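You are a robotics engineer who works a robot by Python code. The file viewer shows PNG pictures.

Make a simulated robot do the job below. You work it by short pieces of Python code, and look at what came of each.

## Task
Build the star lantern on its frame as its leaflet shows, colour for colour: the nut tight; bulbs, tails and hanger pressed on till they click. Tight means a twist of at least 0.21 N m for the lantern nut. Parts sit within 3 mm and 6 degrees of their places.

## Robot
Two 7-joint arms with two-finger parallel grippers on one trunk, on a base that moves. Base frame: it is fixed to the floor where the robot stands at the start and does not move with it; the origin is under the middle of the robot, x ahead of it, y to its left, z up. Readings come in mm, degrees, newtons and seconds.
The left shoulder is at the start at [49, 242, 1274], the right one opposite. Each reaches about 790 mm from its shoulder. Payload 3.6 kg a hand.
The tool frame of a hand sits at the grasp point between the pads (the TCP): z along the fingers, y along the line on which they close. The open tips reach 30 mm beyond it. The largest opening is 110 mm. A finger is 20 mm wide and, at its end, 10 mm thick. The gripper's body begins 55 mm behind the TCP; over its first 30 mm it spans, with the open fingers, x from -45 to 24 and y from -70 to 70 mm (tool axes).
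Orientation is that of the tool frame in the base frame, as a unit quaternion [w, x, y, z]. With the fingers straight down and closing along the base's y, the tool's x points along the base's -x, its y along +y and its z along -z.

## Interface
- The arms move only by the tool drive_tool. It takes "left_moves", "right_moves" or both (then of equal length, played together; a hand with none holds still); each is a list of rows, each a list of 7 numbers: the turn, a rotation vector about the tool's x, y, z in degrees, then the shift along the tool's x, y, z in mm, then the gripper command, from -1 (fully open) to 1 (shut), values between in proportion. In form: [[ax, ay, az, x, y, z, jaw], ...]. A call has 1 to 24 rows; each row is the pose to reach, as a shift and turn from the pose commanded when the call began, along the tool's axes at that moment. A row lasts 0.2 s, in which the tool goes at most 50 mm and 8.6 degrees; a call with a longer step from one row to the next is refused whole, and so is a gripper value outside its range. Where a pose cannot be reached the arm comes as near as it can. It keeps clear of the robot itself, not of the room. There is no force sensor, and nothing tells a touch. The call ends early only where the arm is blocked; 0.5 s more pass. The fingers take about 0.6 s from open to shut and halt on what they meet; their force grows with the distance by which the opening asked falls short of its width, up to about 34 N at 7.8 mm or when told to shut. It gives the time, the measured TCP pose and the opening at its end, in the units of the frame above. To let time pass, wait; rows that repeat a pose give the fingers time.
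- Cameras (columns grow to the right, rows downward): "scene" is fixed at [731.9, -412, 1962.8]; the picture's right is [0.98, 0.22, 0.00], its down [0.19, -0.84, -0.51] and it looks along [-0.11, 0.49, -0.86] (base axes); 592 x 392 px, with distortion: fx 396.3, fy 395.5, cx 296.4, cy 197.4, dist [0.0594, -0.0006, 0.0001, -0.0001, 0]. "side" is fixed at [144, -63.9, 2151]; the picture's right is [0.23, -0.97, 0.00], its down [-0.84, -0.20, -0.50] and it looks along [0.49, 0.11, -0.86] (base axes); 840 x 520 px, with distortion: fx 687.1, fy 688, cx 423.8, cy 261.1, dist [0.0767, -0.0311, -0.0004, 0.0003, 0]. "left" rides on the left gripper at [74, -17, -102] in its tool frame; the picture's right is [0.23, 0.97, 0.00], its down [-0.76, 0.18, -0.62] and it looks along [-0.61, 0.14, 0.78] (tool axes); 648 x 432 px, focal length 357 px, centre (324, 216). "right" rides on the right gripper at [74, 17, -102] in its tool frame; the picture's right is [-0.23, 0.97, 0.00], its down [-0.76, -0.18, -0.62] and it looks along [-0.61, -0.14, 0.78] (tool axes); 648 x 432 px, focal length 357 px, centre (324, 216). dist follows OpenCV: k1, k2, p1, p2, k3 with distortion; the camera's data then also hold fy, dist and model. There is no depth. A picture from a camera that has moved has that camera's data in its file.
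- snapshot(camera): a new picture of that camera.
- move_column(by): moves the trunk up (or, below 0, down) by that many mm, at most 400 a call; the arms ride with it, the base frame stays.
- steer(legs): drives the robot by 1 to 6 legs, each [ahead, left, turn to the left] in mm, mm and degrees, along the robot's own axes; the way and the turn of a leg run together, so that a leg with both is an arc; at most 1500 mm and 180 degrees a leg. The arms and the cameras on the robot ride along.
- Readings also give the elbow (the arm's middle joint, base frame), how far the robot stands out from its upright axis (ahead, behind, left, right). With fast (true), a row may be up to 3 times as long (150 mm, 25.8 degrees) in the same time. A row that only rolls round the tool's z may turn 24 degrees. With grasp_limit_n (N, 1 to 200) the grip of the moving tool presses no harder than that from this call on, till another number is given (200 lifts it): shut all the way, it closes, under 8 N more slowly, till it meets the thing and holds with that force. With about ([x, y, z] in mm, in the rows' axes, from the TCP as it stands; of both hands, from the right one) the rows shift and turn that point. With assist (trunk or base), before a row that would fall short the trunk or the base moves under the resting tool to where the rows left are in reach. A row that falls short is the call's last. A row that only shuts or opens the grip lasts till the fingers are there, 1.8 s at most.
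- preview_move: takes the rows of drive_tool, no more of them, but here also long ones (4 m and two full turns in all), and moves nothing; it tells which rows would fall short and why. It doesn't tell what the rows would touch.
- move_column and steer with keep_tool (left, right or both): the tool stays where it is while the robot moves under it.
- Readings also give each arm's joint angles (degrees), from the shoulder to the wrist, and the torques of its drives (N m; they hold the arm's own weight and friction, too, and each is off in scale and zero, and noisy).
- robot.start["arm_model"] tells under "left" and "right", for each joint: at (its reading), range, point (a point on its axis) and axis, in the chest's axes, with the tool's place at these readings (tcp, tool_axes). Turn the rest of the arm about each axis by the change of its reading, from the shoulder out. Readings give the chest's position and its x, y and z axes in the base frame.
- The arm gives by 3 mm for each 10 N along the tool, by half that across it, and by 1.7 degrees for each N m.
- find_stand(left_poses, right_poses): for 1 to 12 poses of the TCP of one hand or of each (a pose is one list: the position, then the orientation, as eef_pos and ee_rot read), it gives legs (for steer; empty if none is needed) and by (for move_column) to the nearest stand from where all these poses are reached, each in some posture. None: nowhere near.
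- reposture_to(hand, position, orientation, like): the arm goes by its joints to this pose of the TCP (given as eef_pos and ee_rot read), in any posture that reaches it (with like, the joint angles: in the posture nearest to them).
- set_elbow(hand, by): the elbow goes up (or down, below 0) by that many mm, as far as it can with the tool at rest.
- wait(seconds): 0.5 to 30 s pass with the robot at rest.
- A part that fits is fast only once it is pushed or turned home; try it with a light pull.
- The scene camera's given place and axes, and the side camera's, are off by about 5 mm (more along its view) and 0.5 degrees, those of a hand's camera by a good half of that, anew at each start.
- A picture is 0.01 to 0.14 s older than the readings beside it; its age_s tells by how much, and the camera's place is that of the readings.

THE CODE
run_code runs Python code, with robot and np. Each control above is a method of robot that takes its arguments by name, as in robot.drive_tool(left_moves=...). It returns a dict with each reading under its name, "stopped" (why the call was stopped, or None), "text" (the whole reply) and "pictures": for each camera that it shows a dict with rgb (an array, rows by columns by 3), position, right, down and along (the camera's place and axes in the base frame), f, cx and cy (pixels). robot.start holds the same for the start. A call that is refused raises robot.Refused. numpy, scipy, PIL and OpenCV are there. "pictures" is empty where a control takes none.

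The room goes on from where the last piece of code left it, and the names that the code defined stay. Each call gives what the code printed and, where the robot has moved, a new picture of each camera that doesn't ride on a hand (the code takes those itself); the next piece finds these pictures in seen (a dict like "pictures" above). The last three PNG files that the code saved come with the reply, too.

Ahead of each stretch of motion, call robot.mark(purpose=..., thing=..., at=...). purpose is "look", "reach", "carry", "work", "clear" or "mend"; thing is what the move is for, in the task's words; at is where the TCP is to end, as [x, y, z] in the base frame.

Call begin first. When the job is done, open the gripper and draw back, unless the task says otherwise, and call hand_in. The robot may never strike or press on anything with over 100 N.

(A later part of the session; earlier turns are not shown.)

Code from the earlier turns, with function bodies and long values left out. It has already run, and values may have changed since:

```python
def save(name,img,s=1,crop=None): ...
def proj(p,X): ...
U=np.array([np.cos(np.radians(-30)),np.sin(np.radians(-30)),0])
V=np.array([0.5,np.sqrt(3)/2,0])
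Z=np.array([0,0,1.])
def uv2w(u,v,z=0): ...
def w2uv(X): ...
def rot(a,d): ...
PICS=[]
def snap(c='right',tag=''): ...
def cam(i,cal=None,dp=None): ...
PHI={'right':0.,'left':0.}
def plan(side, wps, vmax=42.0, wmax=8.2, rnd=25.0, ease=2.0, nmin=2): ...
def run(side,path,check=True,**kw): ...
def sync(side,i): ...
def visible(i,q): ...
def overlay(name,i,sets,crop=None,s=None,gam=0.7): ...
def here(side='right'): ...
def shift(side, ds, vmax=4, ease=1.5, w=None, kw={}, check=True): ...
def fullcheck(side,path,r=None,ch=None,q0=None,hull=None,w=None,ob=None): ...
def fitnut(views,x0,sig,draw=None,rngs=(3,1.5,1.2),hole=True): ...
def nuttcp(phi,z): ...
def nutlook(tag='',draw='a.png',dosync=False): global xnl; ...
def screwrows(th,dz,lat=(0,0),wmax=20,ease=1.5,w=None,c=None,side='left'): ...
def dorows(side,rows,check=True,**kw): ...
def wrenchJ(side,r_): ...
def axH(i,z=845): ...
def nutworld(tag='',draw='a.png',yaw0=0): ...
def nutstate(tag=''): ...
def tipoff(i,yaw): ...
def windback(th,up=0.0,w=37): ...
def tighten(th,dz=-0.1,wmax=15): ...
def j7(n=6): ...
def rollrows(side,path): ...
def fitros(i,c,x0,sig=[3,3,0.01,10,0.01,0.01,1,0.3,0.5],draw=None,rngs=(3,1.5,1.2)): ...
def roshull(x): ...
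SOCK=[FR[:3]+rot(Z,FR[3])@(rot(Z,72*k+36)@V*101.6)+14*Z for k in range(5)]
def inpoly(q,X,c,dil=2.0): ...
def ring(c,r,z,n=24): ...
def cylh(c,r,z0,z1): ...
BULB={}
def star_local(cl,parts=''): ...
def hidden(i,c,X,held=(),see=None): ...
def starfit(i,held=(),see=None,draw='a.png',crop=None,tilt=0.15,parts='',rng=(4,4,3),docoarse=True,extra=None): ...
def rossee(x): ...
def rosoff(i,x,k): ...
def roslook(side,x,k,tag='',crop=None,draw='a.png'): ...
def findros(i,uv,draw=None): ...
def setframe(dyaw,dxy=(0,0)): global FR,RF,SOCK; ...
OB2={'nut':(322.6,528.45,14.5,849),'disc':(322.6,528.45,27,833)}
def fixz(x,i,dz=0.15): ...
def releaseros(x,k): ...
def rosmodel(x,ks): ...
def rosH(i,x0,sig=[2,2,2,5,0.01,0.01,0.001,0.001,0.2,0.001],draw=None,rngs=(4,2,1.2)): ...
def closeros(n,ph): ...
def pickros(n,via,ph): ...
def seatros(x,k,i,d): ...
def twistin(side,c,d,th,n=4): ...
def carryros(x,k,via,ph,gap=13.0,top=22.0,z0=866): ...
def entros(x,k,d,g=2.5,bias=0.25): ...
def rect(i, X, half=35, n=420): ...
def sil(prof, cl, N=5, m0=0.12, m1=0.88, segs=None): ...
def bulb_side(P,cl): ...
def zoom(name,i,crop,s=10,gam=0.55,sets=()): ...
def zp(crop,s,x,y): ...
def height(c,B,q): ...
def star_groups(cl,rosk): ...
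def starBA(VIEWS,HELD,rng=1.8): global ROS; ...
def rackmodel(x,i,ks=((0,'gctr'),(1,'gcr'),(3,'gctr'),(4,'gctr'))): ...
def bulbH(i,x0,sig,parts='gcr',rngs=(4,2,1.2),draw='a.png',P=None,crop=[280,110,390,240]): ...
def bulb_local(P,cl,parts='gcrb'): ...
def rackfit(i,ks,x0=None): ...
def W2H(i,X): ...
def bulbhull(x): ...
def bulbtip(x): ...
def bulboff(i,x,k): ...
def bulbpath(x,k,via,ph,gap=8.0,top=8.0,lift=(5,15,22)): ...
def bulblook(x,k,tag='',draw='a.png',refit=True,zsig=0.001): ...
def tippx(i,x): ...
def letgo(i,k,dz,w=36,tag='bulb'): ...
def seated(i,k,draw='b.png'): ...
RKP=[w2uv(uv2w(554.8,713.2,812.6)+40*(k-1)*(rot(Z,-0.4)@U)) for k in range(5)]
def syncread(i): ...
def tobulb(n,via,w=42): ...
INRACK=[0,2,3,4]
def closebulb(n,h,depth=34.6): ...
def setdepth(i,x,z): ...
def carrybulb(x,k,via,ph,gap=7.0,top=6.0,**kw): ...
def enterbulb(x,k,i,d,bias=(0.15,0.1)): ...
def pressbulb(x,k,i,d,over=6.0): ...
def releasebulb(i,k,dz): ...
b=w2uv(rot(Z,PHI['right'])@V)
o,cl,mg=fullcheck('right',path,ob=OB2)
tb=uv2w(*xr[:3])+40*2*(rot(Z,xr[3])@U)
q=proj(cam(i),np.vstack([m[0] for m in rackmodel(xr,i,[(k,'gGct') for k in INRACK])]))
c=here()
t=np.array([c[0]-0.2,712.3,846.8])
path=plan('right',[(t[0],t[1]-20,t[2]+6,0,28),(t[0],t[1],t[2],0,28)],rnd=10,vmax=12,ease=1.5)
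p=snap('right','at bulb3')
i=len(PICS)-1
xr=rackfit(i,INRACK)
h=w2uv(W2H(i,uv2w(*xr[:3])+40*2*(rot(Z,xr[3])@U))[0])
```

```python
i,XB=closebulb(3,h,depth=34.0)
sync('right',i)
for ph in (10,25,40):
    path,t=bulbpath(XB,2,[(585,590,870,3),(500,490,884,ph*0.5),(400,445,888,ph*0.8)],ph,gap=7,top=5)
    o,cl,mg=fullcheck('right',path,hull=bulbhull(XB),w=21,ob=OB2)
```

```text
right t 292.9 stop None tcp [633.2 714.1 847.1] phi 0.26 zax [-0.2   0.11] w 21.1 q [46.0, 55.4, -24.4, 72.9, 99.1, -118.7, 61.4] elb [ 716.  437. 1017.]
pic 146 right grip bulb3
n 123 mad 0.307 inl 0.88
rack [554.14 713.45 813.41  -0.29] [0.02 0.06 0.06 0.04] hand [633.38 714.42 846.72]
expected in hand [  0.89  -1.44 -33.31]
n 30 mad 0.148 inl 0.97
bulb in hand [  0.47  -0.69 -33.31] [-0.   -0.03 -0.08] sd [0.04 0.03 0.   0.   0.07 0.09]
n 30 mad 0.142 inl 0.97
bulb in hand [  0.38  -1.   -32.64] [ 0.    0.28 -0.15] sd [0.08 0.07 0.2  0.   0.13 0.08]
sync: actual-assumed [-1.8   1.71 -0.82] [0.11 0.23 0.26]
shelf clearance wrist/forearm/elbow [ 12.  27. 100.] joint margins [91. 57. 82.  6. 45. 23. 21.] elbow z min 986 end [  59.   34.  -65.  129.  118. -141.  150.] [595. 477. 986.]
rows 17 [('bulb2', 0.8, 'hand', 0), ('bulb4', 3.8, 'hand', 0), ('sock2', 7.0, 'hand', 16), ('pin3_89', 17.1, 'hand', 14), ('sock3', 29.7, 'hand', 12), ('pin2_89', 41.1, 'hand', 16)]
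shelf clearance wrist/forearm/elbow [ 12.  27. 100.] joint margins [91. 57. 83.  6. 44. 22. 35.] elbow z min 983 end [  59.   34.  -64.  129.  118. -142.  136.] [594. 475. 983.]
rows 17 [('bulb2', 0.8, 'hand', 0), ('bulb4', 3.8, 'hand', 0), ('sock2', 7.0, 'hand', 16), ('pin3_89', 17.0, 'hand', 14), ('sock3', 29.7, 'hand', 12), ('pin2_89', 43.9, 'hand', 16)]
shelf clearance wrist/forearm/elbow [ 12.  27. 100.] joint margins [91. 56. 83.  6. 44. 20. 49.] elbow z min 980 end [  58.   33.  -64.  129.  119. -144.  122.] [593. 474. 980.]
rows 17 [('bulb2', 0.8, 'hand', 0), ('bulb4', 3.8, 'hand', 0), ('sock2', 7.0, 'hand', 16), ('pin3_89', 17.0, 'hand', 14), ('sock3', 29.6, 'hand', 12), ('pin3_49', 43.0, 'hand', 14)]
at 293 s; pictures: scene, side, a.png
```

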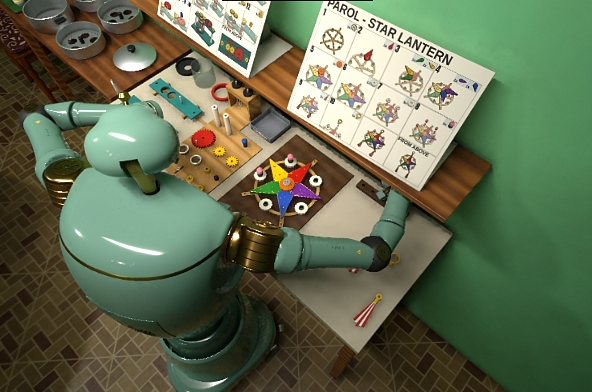

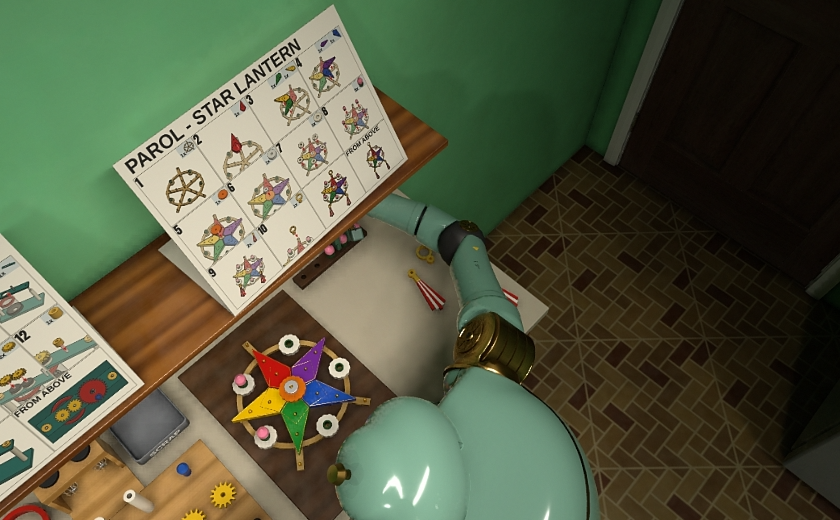

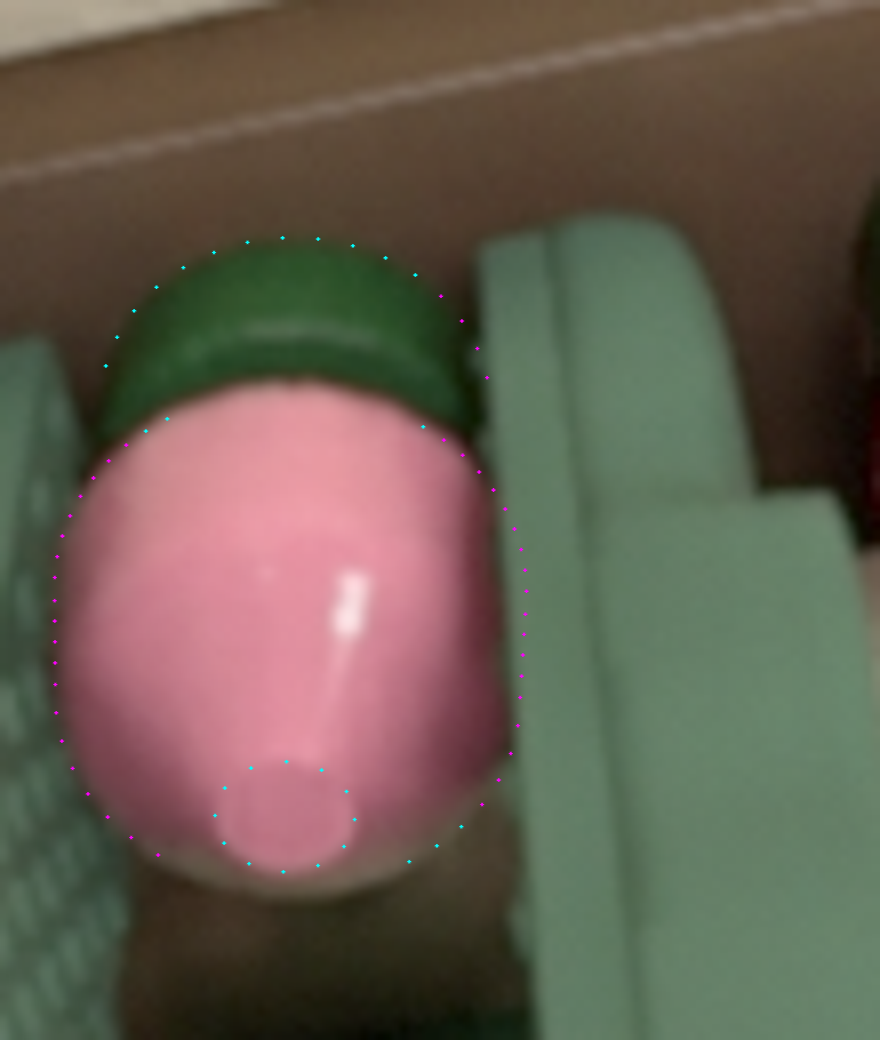

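```python
XB=setdepth(i,XB,-32.9)
i,d=carrybulb(XB,2,[(600,600,870,3),(500,490,883,12),(400,445,886,20)],25,gap=6,top=4)
```

```text
n 30 mad 0.132 inl 0.97
bulb in hand [  0.39  -0.88 -32.9 ] [ 0.    0.16 -0.09] sd [0.04 0.03 0.   0.   0.07 0.08]
shelf clearance wrist/forearm/elbow [ 12.  27. 100.] joint margins [90. 57. 83.  7. 45. 22. 36.] elbow z min 981 end [  58.   34.  -64.  129.  118. -142.  136.] [594. 475. 981.]
rows 18 [('sock2', 6.0, 'hand', 17), ('pin3_89', 16.0, 'hand', 14), ('sock3', 29.5, 'hand', 13), ('pin2_89', 43.1, 'hand', 17), ('pin3_49', 44.4, 'hand', 16), ('pin2_49', 57.7, 'hand', 17)]
right t 297.0 stop None tcp [320.4 425.9 878.5] phi 24.73 zax [-0.21 -0.29] w 21.1 q [60.8, 34.4, -66.6, 129.2, 117.0, -138.4, 134.4] elb [595. 481. 989.]
pic 147 right bulb hover
sd [0.01 0.01 0.02 0.01 0.02 0.02]
n 555 mad 0.279 inl 0.94
hand [320.35 426.75 879.54] 24.41 dp [0.02 0.65 0.89] [-0.24  0.09 -0.29]
offset [-0.52 -1.11  7.64] actual-cmd [-0.33 -0.7   1.64] [11.86, 1.08, 6.65, 1.95, -0.25, -0.14, -0.15]
tip in hand [-0.04  0.16]
at 297 s; pictures: scene, side, a.png
```

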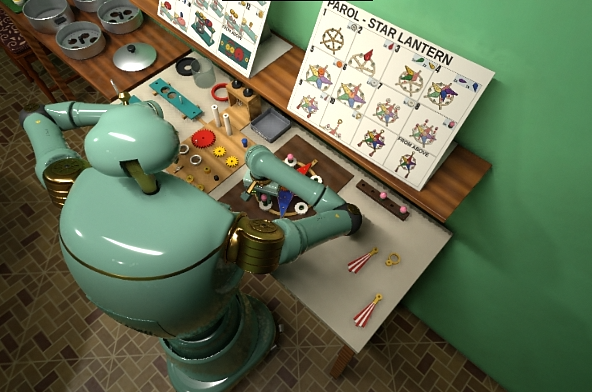

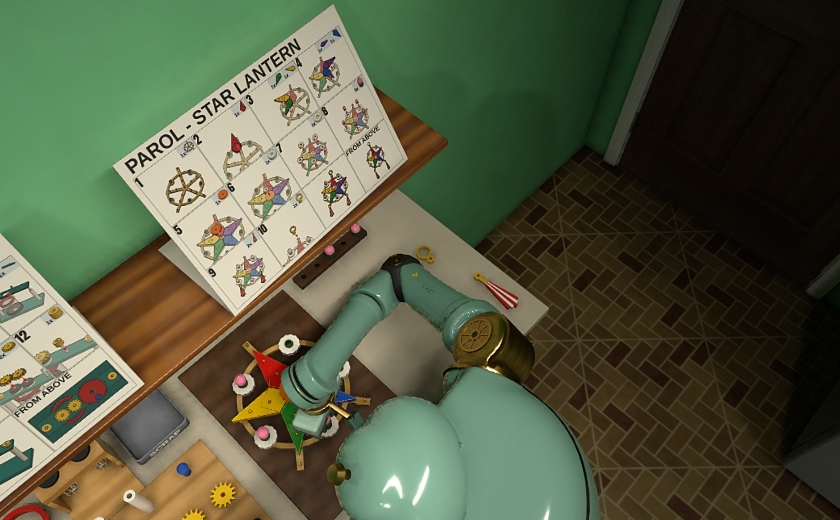

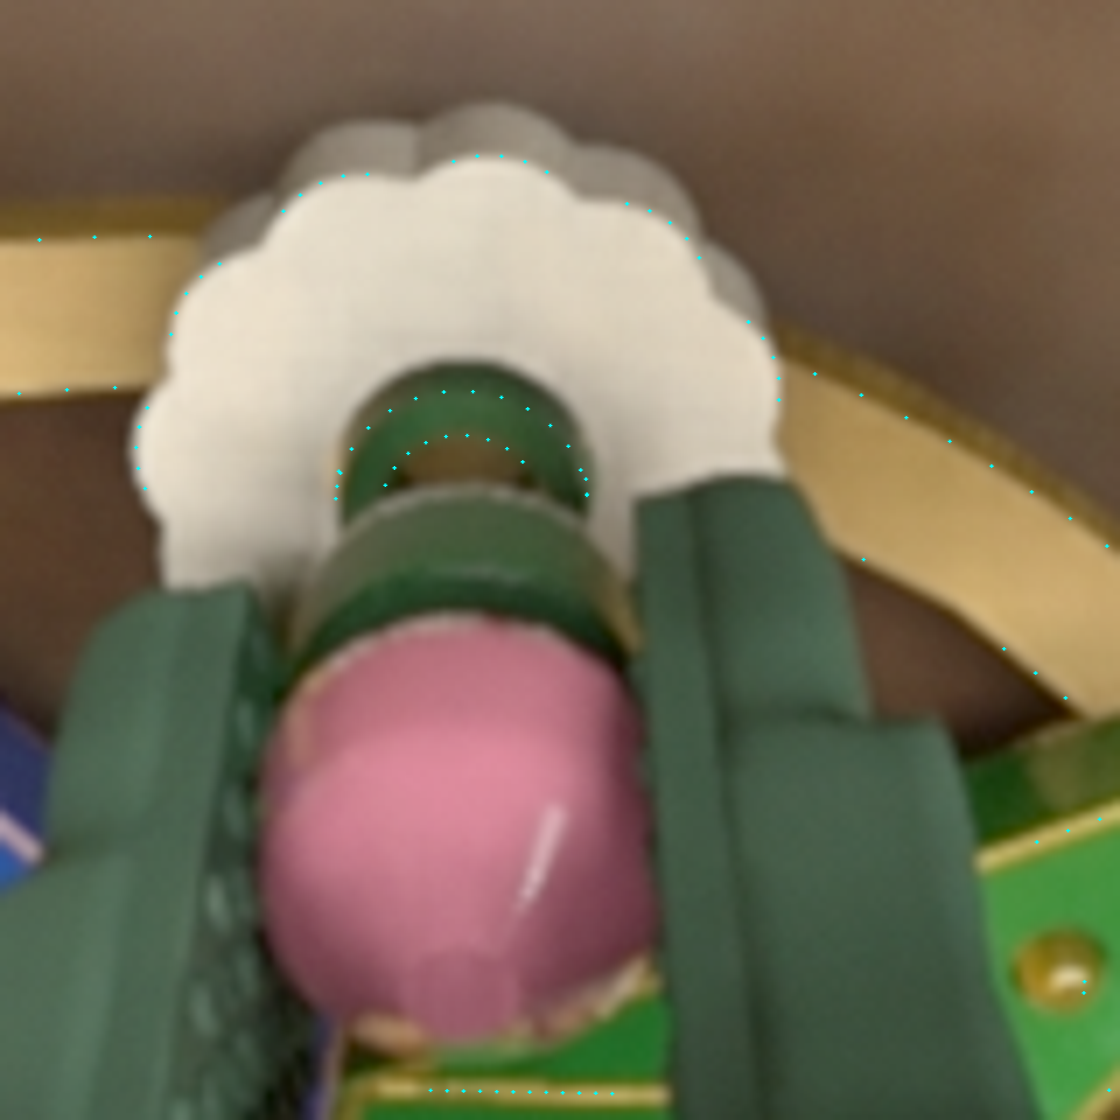

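```python
def nearbulb(x,k,i,d,bias=(0.15,0.1)):
    sync('right',i);e=d[:2]-np.array(bias)
    robot.mark(purpose='carry',thing='bulb',at=uv2w(*(here()-d+[0,0,-12])).tolist())
    r=shift('right',[[-e[0],-e[1],-d[2]+2.4]],vmax=3.5)
    i,_,d=bulblook(x,k,'bulb near',refit=False,draw='b.png');return i,d
i,d=nearbulb(XB,2,i,d)
if np.linalg.norm(d[:2]-[0.15,0.1])<1.2: i,d=enterbulb(XB,2,i,d)
```

```text
sync: actual-assumed [-0.33 -0.7   1.64] [-0.52  0.23 -0.59]
right t 298.2 stop None tcp [321.  428.3 873.4] phi 24.73 zax [-0.14 -0.44] w 21.1 q [59.6, 34.5, -66.1, 128.5, 115.6, -138.2, 133.0] elb [595. 479. 985.]
pic 148 right bulb near
sd [0.02 0.02 0.04 0.01 0.03 0.02]
n 535 mad 0.282 inl 0.94
hand [320.42 429.03 873.61] 24.39 dp [-0.41  0.22  0.4 ] [-0.14  0.02 -0.33]
offset [-0.4   1.18  1.72] actual-cmd [-0.6   1.07 -0.68] [11.23, 0.85, 6.93, 2.16, -0.23, 0.03, -0.23]
at 298 s; pictures: scene, side, b.png
```

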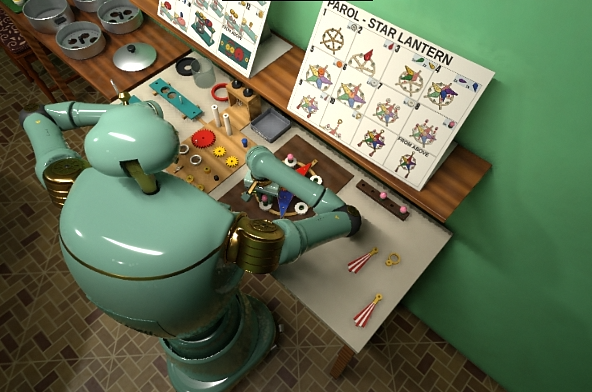

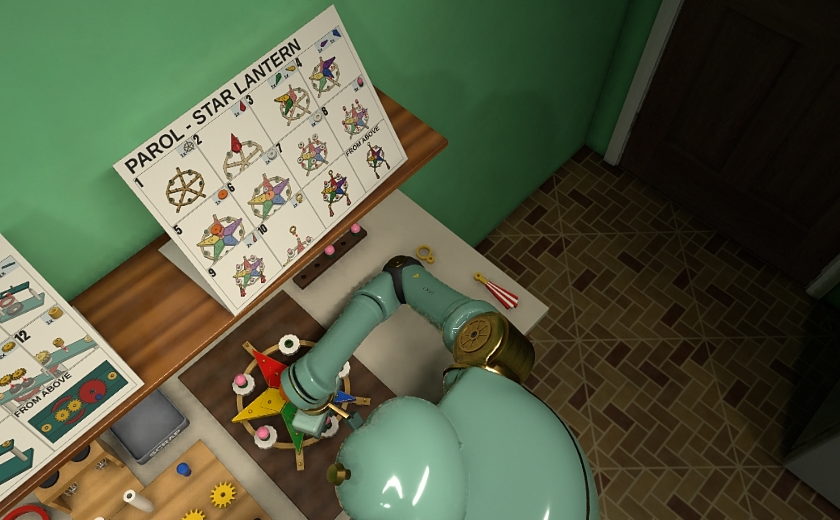

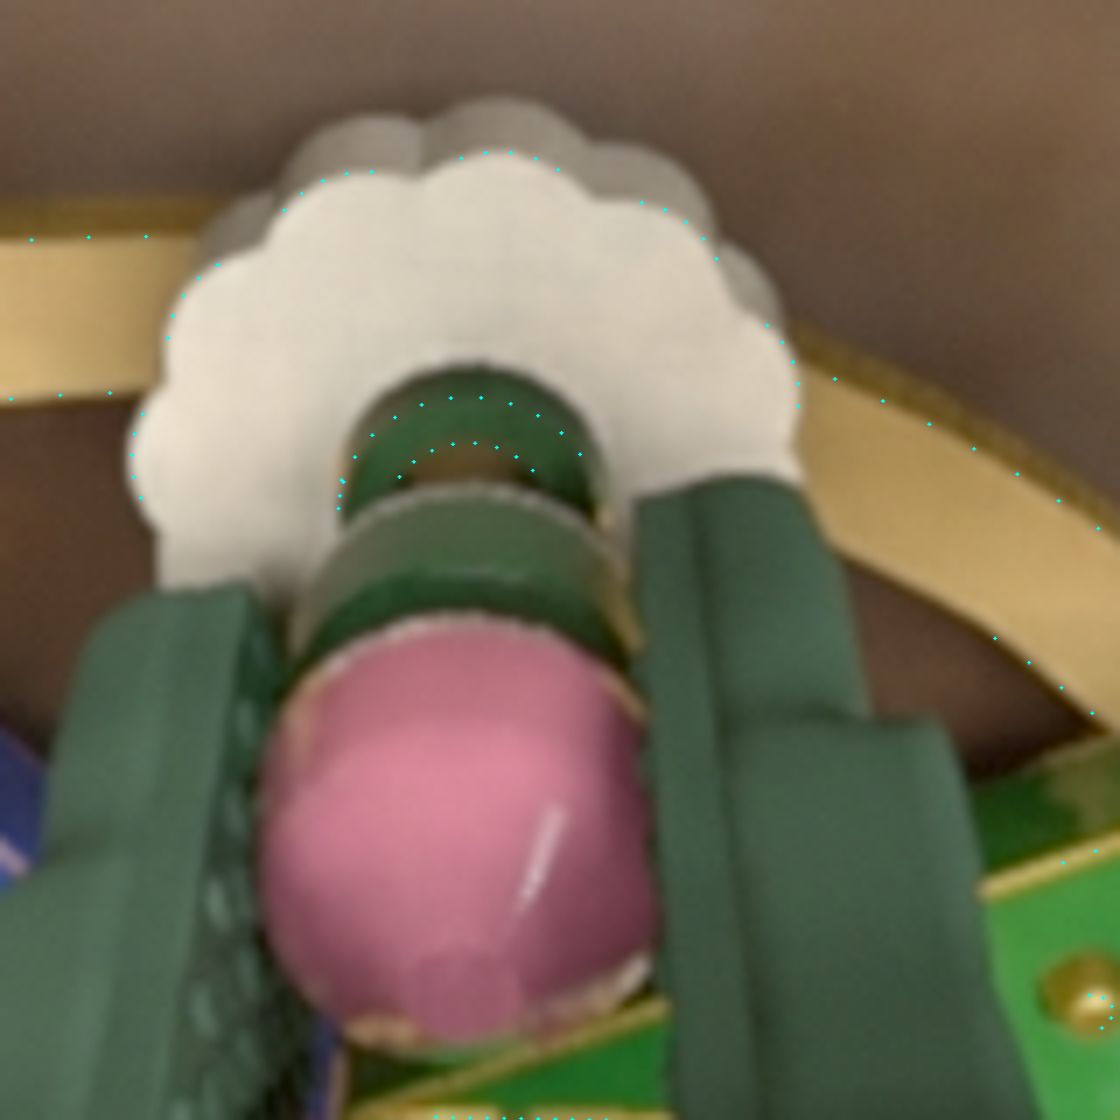

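```python
i,d=enterbulb(XB,2,i,d,bias=(0.05,0.35))
```

```text
sync: actual-assumed [-0.6   1.07 -0.68] [ 0.01 -0.07 -0.02]
right t 299.3 stop None tcp [322.2 428.6 868.7] phi 24.73 zax [-0.14 -0.44] w 21.1 q [58.4, 34.6, -66.0, 128.5, 114.2, -137.8, 132.2] elb [600. 475. 985.]
pic 149 right bulb in
sd [0.02 0.02 0.05 0.01 0.03 0.03]
n 491 mad 0.285 inl 0.92
hand [321.56 427.88 868.06] 24.37 dp [-0.39 -0.87 -0.29] [-0.17 -0.04 -0.32]
offset [ 0.77 -0.02 -3.83] actual-cmd [ 0.7  -0.33 -0.23] [11.1, 1.01, 6.87, 2.06, -0.28, 0.01, -0.22]
tip in hand [-0.04  0.15]
at 299 s; pictures: scene, side, a.png
```

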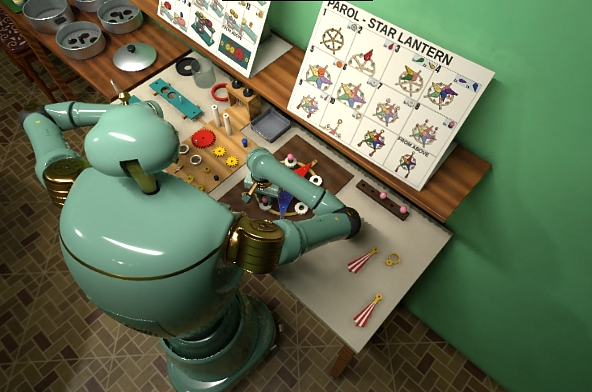

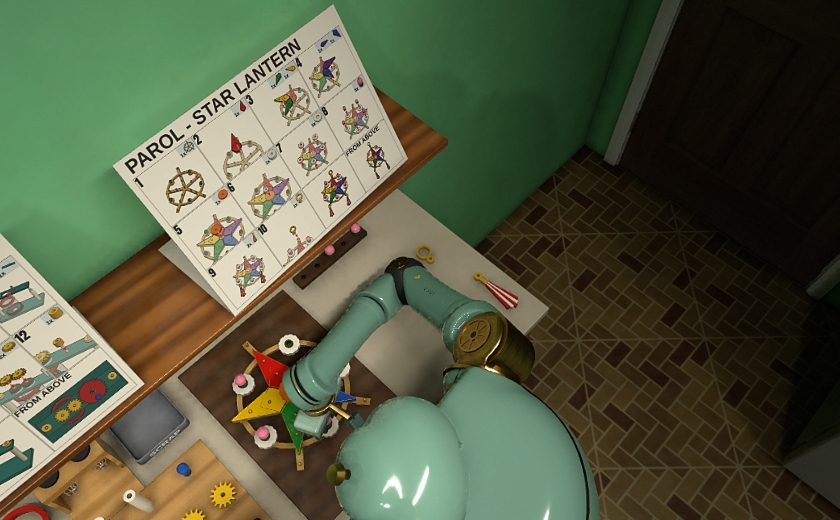

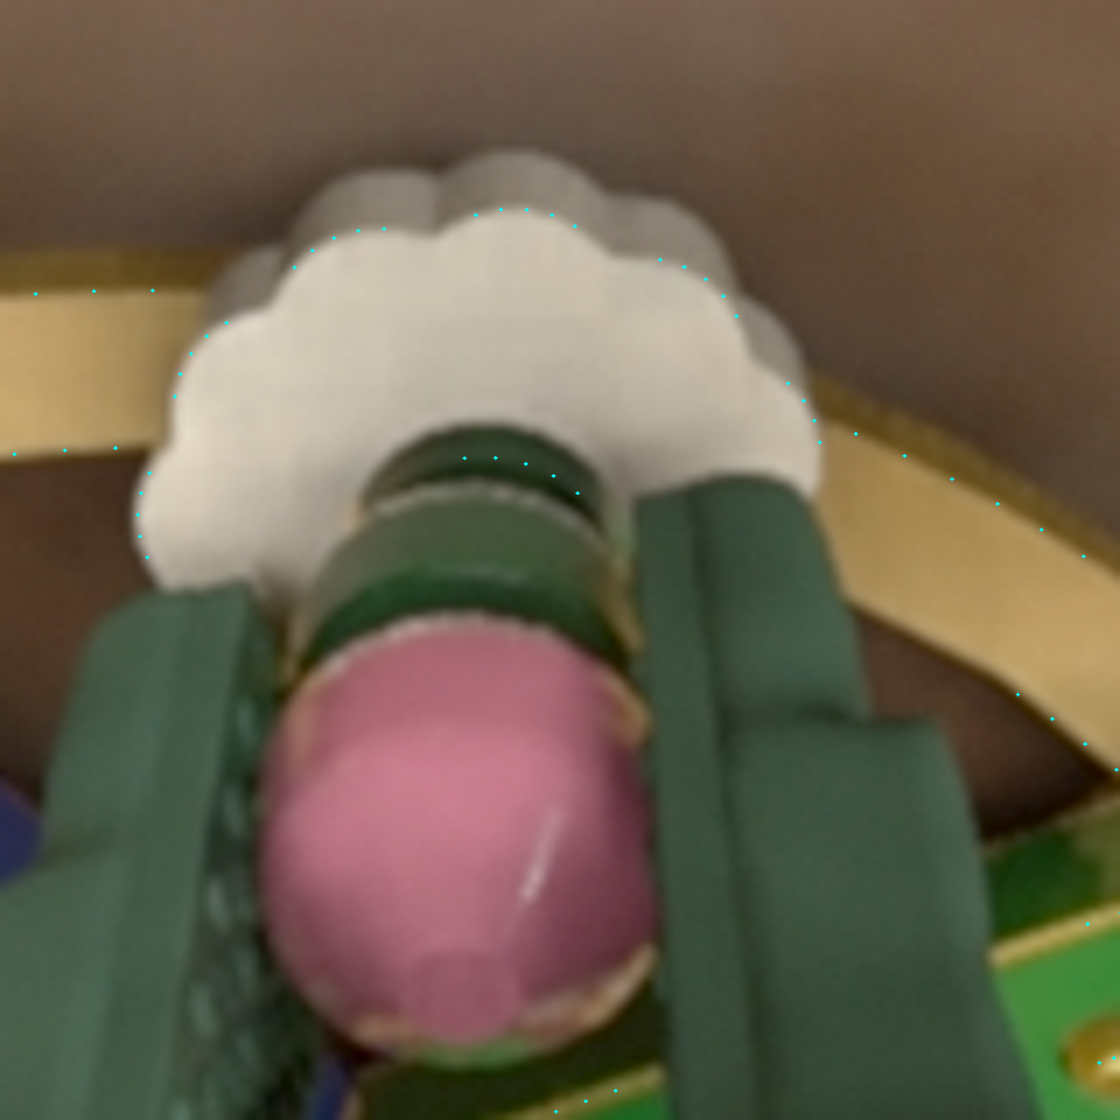

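```python
r=shift('right',[[-0.45,0.1,-1.0],[-0.45,0.1,-5.0]],vmax=2.5)
i,_,d=bulblook(XB,2,'bulb in',refit=False);print(tippx(i,XB))
if d[2]<-8: i,d=pressbulb(XB,2,i,d)
```

```text
right t 300.5 stop None tcp [322.5 428.9 862.5] phi 24.73 zax [-0.14 -0.44] w 21.1 q [57.3, 34.4, -65.8, 128.0, 112.8, -137.5, 131.3] elb [600. 470. 978.]
pic 150 right bulb in
sd [0.03 0.02 0.06 0.02 0.04 0.03]
n 465 mad 0.283 inl 0.94
hand [321.07 428.33 862.7 ] 24.4 dp [-1.78 -0.28  0.55] [-0.19  0.02 -0.25]
offset [ 0.26  0.45 -9.2 ] actual-cmd [ 0.66  0.02 -0.6 ] [11.33, 0.96, 6.66, 2.38, -0.27, -0.08, -0.2]
[-0.01  0.15]
right t 301.8 stop None tcp [321.5 428.2 859.7] phi 24.73 zax [-0.21 -0.29] w 21.1 q [56.8, 34.3, -65.8, 127.7, 111.9, -137.3, 130.7] elb [598. 470. 977.]
pic 151 right bulb pressed
sd [0.02 0.02 0.06 0.02 0.04 0.03]
n 461 mad 0.289 inl 0.92
hand [320.76 427.76 860.21] 24.39 dp [-0.98 -0.54  1.  ] [-0.2   0.   -0.35]
offset [ -0.06  -0.05 -11.68] actual-cmd [ 0.4  -0.37  6.32] [7.45, 2.16, 3.51, -0.34, -0.71, -0.02, -0.24]
PRESSED collar gap 0.32 tip in hand [-0.08  0.05]
right t 303.2 stop None tcp [321.5 427.7 862.8] phi 24.73 zax [-0.14 -0.44] w 21.1 q [57.7, 34.4, -66.3, 128.0, 112.6, -137.1, 131.3] elb [599. 472. 976.]
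pic 152 right bulb pull
sd [0.02 0.01 0.04 0.01 0.02 0.02]
n 465 mad 0.182 inl 0.92
hand [320.77 427.58 860.18] 24.38 dp [-0.62  0.08 -2.1 ] [ 0.46  0.09 -0.29]
offset [ -0.1    0.18 -11.72] actual-cmd [ 0.41 -0.55 -3.23] [11.5, 0.3, 6.97, 3.47, -0.01, 0.2, -0.16]
PULLED collar gap 0.28 tip in hand [-0.06  0.23]
at 303 s; pictures: scene, side, a.png, b.png
```

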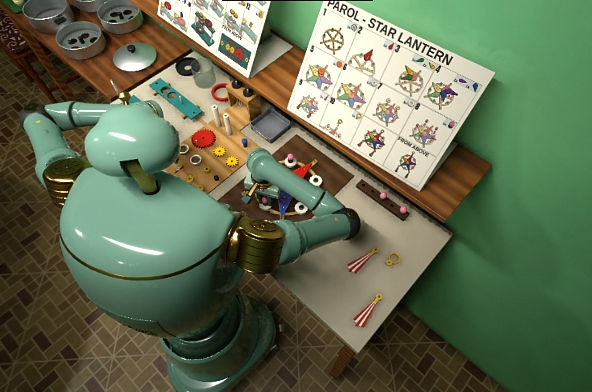

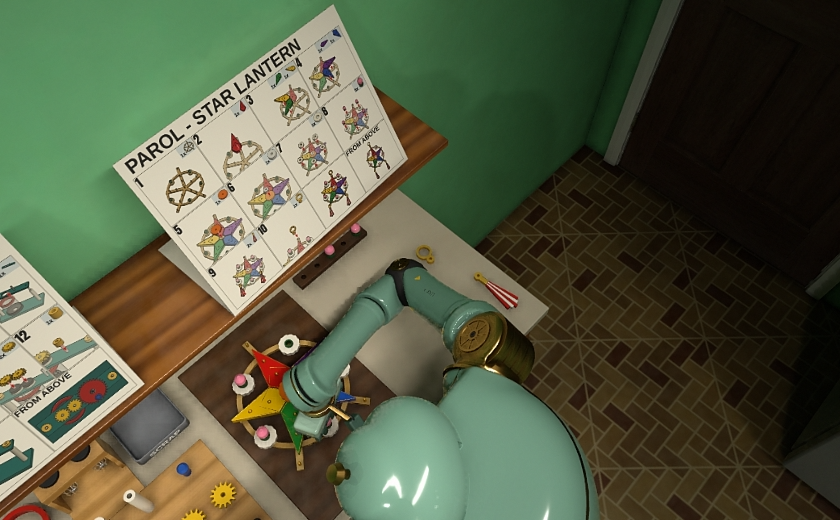

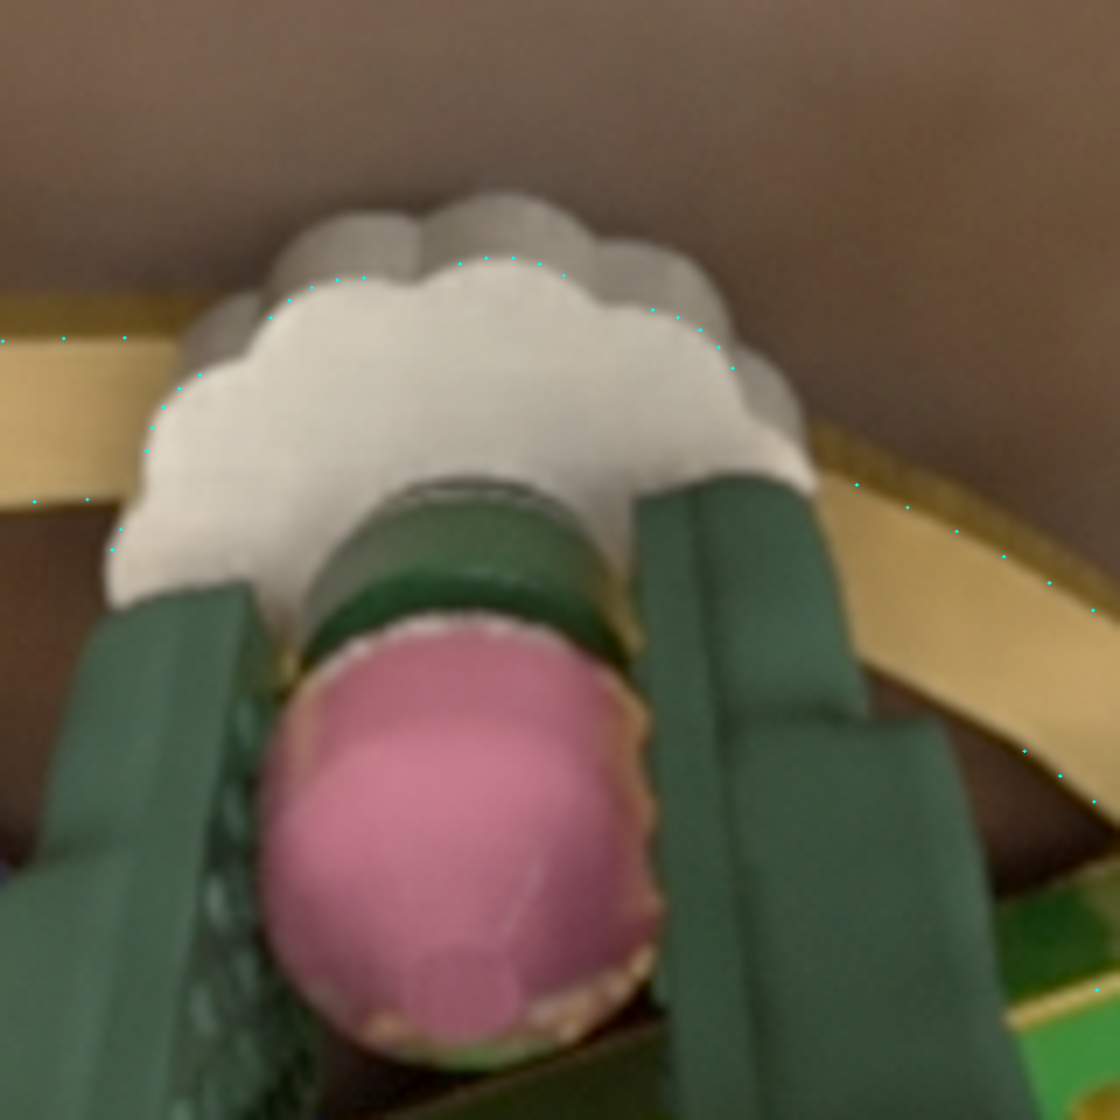

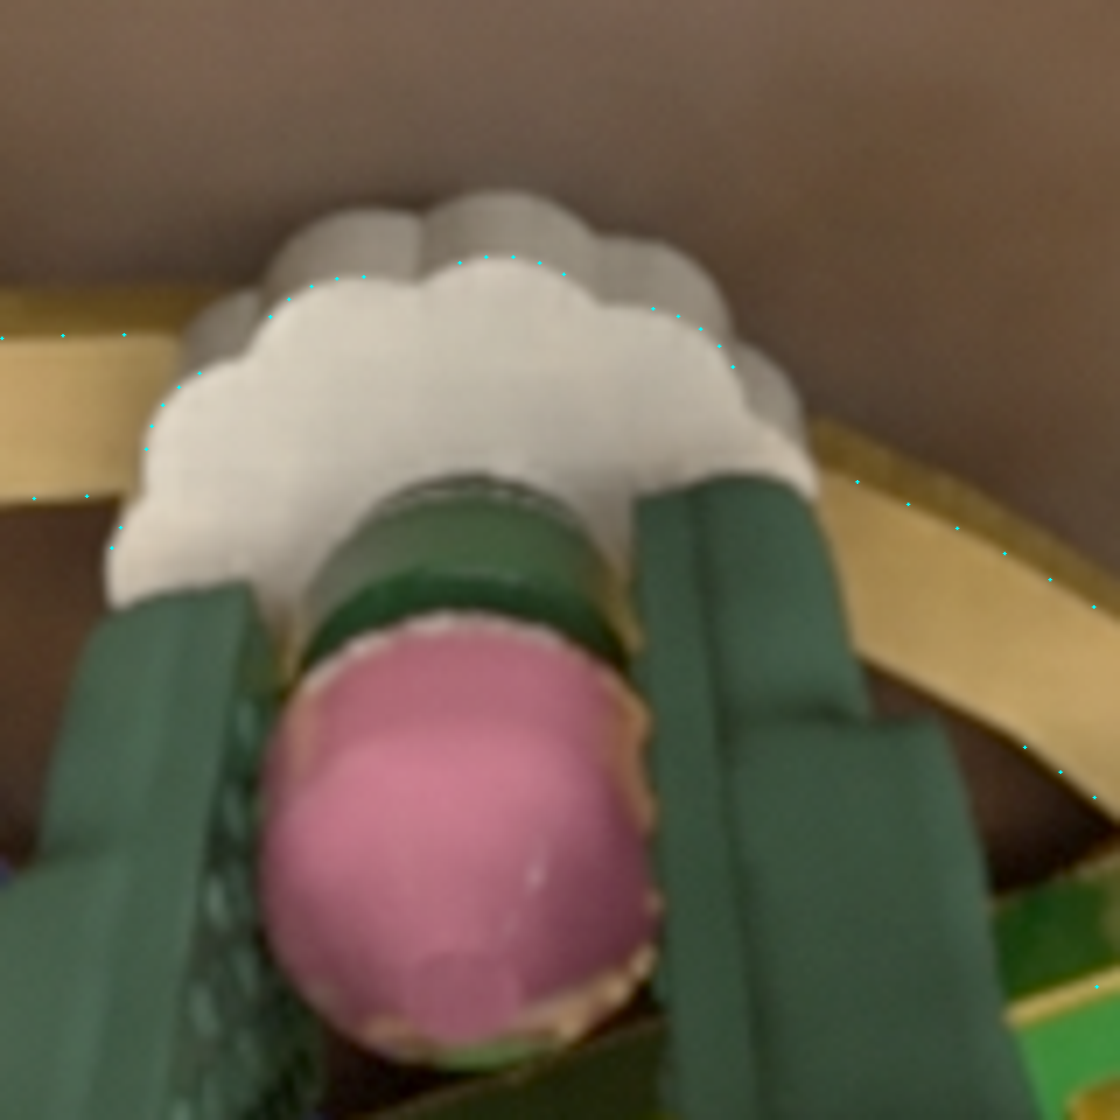

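```python
i=releasebulb(i,2,-3.0)
c=here();t=RKP[2]+[-0.3,0,35.3]
via=[(c[0],c[1]+2,901,PHI['right'],40),(440,470,893,14,42),(560,580,868,3,42)]
path=plan('right',via+[(t[0],t[1]-40,858,0,42),(*t,0,42)],rnd=14,vmax=40,ease=2.5)
o,cl,mg=fullcheck('right',path,ob=OB2)
for a in path[:5]: print(w2uv(a[0]).round(1),round(a[3],1))
```

```text
right t 304.1 stop None tcp [320.4 428.3 861.7] phi 24.73 zax [-0.32 -0.26] w 36.1 q [57.2, 34.4, -66.1, 127.9, 111.9, -136.9, 130.7] elb [598. 469. 978.]
pic 153 right bulb released
sd [0.03 0.02 0.06 0.02 0.04 0.03]
n 442 mad 0.289 inl 0.91
hand [320.68 428.14 860.75] 24.42 dp [ 0.11 -0.89 -0.34] [-0.19 -0.01 -0.28]
n 52 mad 0.478 inl 0.77
bulb in hand [  0.19  -1.15 -33.75] [0. 0. 0.] sd [0.07 0.07 0.   0.   0.   0.  ]
bulb vs seat (forward error = 0.7 x height error) [-0.19  0.15  0.  ]
shelf clearance wrist/forearm/elbow [14. 29. 80.] joint margins [101.  58.  80.   8.  43.  27.  37.] elbow z min 984 end [  51.   55.  -33.   76.  101. -117.   67.] [ 709.  446. 1026.]
rows 15 [('sock2', 1.9, 'hand', 2), ('bulb2', 9.4, 'hand', 14), ('pin3_89', 29.6, 'hand', 0), ('sock3', 31.8, 'hand', 6), ('bulb4', 32.0, 'hand', 14), ('pin2_89', 35.5, 'hand', 0)]
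[320.7 428.5 868.2] 24.6
[320.9 429.7 890.5] 24.4
[349.5 439.7 899.1] 21.9
[384.7 451.5 896.7] 18.8
[419.9 463.3 894.3] 15.8
at 304 s; pictures: scene, side, a.png
```

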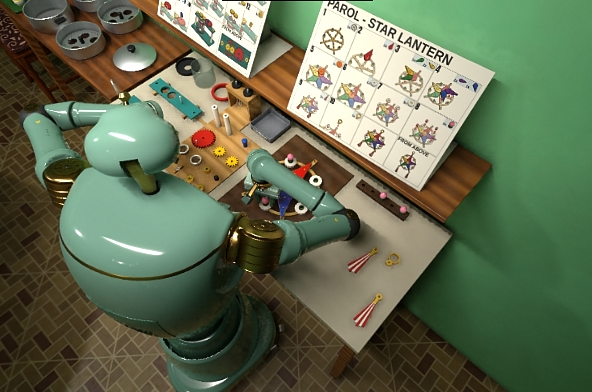

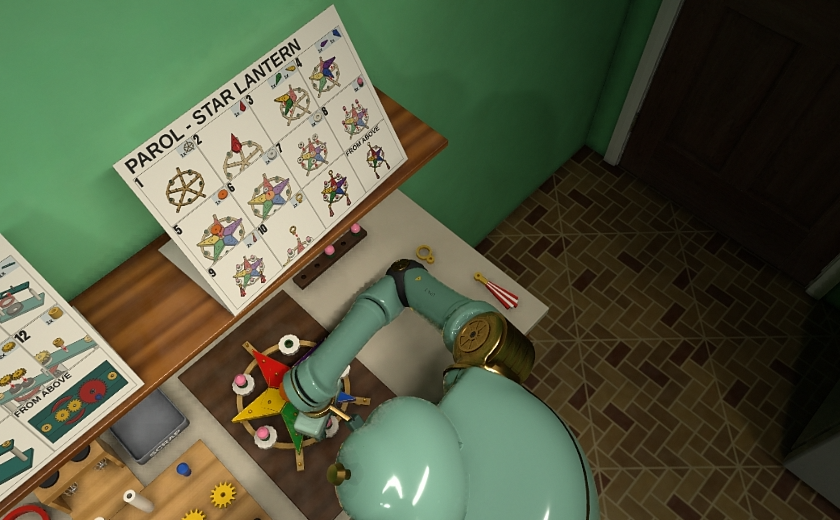

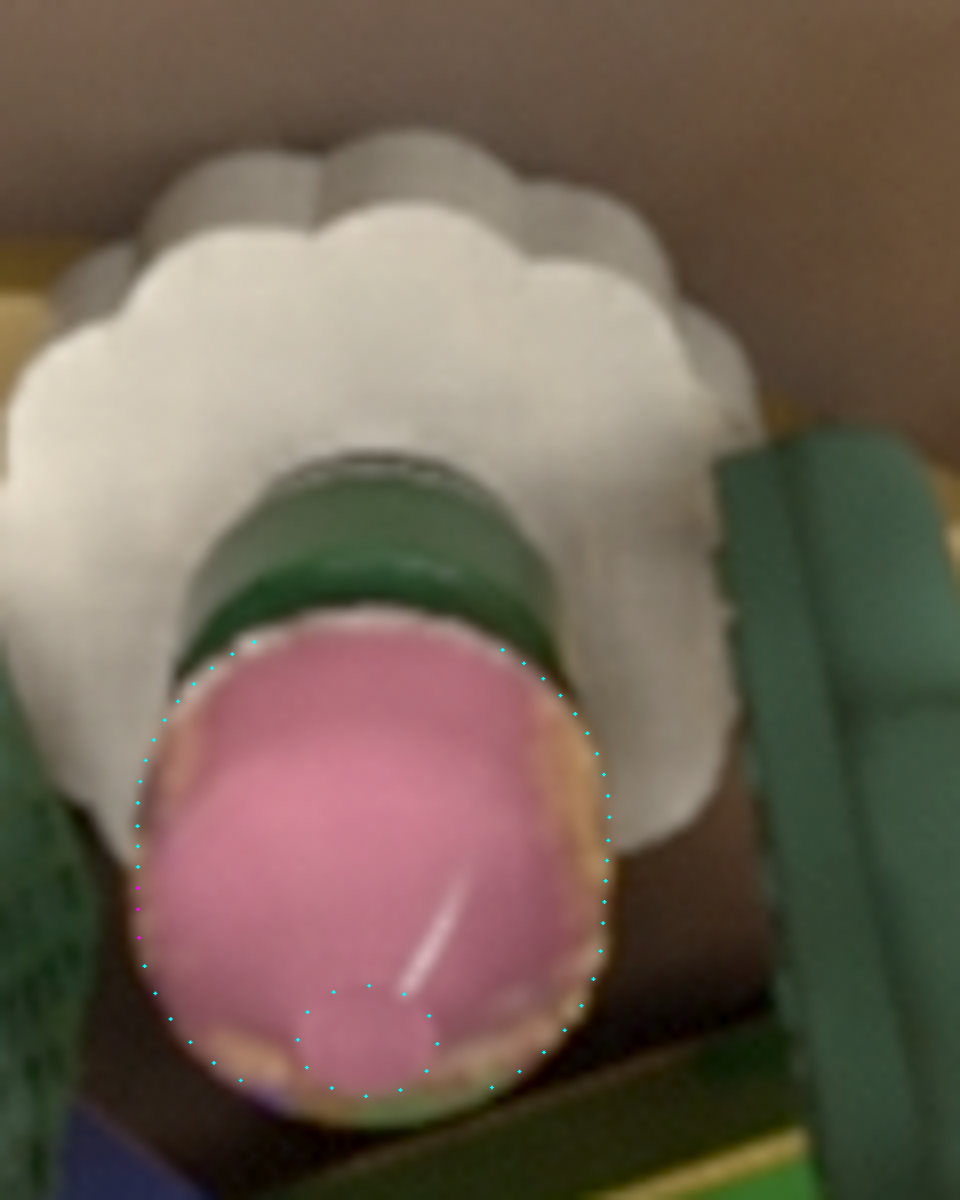

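```python
i,h=tobulb(2,[(c[0],c[1]+2,909,PHI['right'],40),(440,470,895,14,42),(560,580,868,3,42)])
assert np.abs(h[:2]).max()<6 and -41<h[2]<-31.5
i,XB=closebulb(2,h,depth=34.0)
sync('right',i)
for ph in (0,15,30):
    path,t=bulbpath(XB,4,[(560,672,872,2),(450,635,878,ph*0.7)],ph,gap=5.0,top=0)
    o,cl,mg=fullcheck('right',path,hull=bulbhull(XB),w=21,ob=OB2)
```

```text
shelf clearance wrist/forearm/elbow [13. 28. 72.] joint margins [101.  58.  80.   8.  42.  27.  37.] elbow z min 985 end [  51.   55.  -33.   76.  101. -117.   67.] [ 709.  446. 1026.]
rows 15 [('sock2', 4.8, 'hand', 2), ('bulb2', 9.4, 'hand', 14), ('pin3_89', 29.7, 'hand', 0), ('bulb4', 32.0, 'hand', 14), ('sock3', 32.8, 'hand', 6), ('pin2_89', 35.6, 'hand', 0)]
right t 308.0 stop None tcp [594.1 715.2 847.9] phi 0.16 zax [ 0.36 -0.07] w 41.0 q [51.0, 54.2, -32.5, 75.0, 100.6, -118.3, 67.6] elb [ 704.  450. 1023.]
pic 154 right at bulb2
n 134 mad 0.309 inl 0.87
rack [555.26 713.53 812.5   -0.35] [0.03 0.07 0.07 0.04] hand [594.57 715.3  847.52]
bulb at [  0.45  -1.95 -35.03]
right t 309.3 stop None tcp [594.2 712.6 846.2] phi 0.16 zax [ 0.3  -0.17] w 21.1 q [50.7, 54.4, -32.5, 75.3, 100.7, -118.1, 67.6] elb [ 705.  447. 1026.]
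pic 155 right grip bulb2
n 99 mad 0.399 inl 0.81
rack [554.95 714.22 811.37  -0.7 ] [0.08 0.13 0.12 0.06] hand [594.45 713.31 845.77]
expected in hand [  0.33   0.52 -34.41]
n 29 mad 0.286 inl 0.93
bulb in hand [  0.61   0.43 -34.41] [ 0.   -0.06 -0.1 ] sd [0.14 0.08 0.   0.   0.19 0.26]
n 29 mad 0.296 inl 1.0
bulb in hand [  0.6    0.34 -34.25] [ 0.   -0.04 -0.14] sd [0.24 0.18 0.52 0.   0.27 0.21]
sync: actual-assumed [-0.2   1.76 -1.1 ] [-0.17 -0.28  0.16]
shelf clearance wrist/forearm/elbow [ 9. 26. 82.] joint margins [109.  65.  95.  43.  53.  33.  56.] elbow z min 1014 end [  61.   42.  -52.  101.  111. -131.  116.] [ 637.  480. 1014.]
rows 12 [('sock4', 4.9, 'hand', 10), ('pin0_89', 41.5, 'hand', 11), ('bulb4', 42.5, 'hand', 1), ('pin0_49', 46.7, 'hand', 11), ('pin4_89', 46.9, 'hand', 11), ('disc', 56.5, 'hand', 11)]
shelf clearance wrist/forearm/elbow [ 9. 26. 86.] joint margins [110.  65.  97.  43.  53.  32.  71.] elbow z min 1010 end [  60.   42.  -50.  101.  111. -132.  101.] [ 635.  479. 1010.]
rows 12 [('sock4', 4.9, 'hand', 10), ('pin0_89', 40.2, 'hand', 11), ('bulb4', 42.5, 'hand', 1), ('pin0_49', 47.6, 'hand', 11), ('pin4_89', 49.8, 'hand', 11), ('pin4_49', 52.9, 'hand', 11)]
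shelf clearance wrist/forearm/elbow [ 9. 26. 90.] joint margins [111.  64.  98.  43.  52.  30.  85.] elbow z min 1006 end [  59.   41.  -49.  101.  112. -134.   87.] [ 634.  477. 1006.]
rows 12 [('sock4', 4.9, 'hand', 10), ('pin0_89', 41.0, 'hand', 11), ('bulb4', 42.5, 'hand', 1), ('pin0_49', 48.9, 'hand', 11), ('pin4_49', 49.1, 'hand', 11), ('pin4_89', 49.2, 'hand', 10)]
at 309 s; pictures: scene, side, a.png
```

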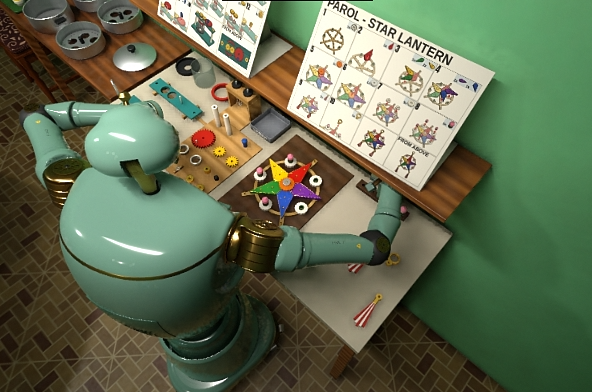

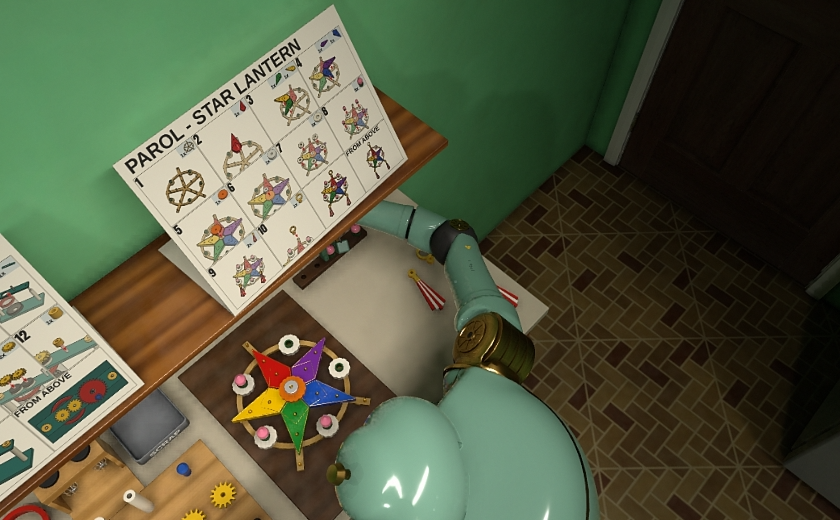

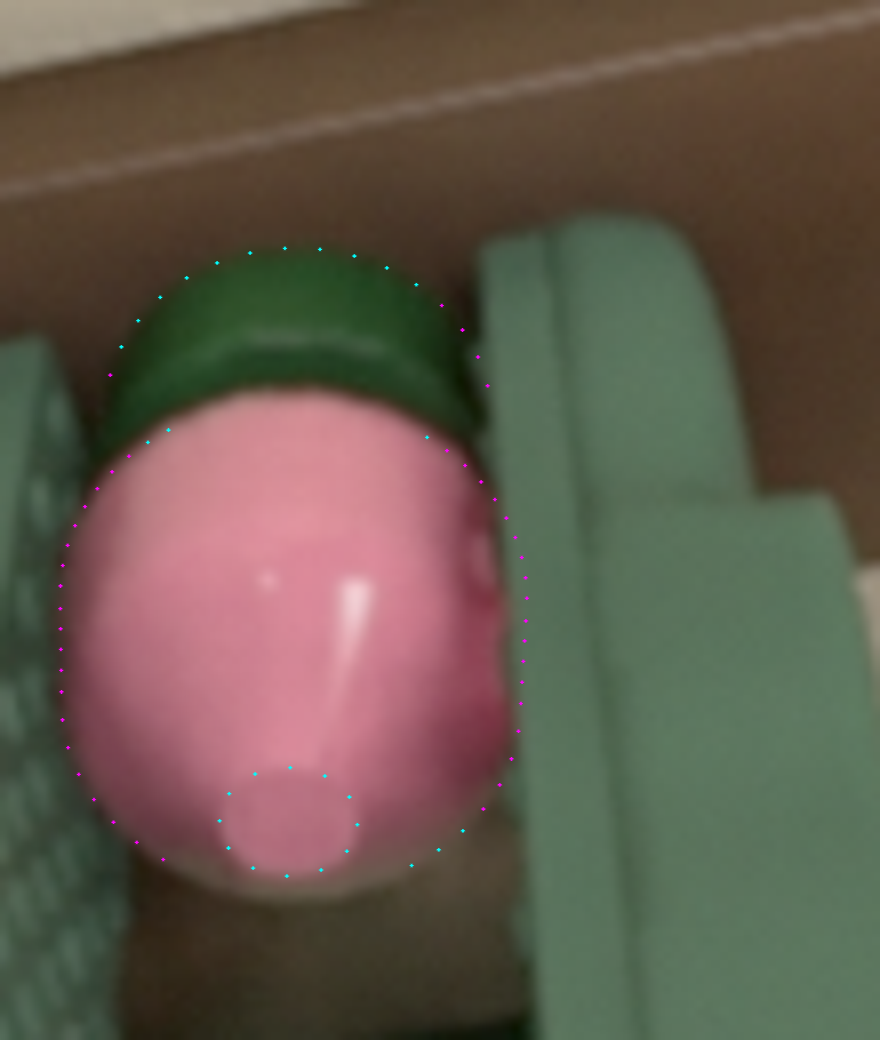

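```python
XB=setdepth(i,XB,-34.2)
i,d=carrybulb(XB,4,[(560,672,872,2),(450,635,877.5,10)],15,gap=4.6,top=0)
```

```text
n 29 mad 0.321 inl 0.97
bulb in hand [  0.58   0.33 -34.2 ] [ 0.    0.01 -0.11] sd [0.13 0.08 0.   0.   0.19 0.24]
shelf clearance wrist/forearm/elbow [ 9. 27. 86.] joint margins [110.  65.  97.  43.  53.  32.  71.] elbow z min 1009 end [  60.   42.  -50.  101.  111. -132.  101.] [ 635.  478. 1009.]
rows 12 [('sock4', 4.6, 'hand', 11), ('pin0_89', 39.8, 'hand', 11), ('pin0_49', 47.3, 'hand', 11), ('pin4_89', 49.6, 'hand', 11), ('pin4_49', 52.8, 'hand', 11), ('disc', 53.9, 'hand', 11)]
right t 312.1 stop None tcp [381.9 607.7 880.6] phi 15.14 zax [-0.09 -0.21] w 21.1 q [60.5, 41.6, -50.5, 101.0, 111.7, -131.9, 101.5] elb [ 633.  482. 1012.]
pic 156 right bulb hover
sd [0.02 0.03 0.08 0.01 0.06 0.04]
n 373 mad 0.154 inl 0.94
hand [380.71 607.14 879.37] 14.69 dp [-1.36 -1.41 -0.77] [-0.01  0.01 -0.38]
offset [-2.15 -2.49  6.17] actual-cmd [-2.07 -2.33  1.57] [14.14, 3.33, 7.72, 2.11, -0.22, 0.06, -0.23]
tip in hand [-0.07  0.04]
at 312 s; pictures: scene, side, a.png
```

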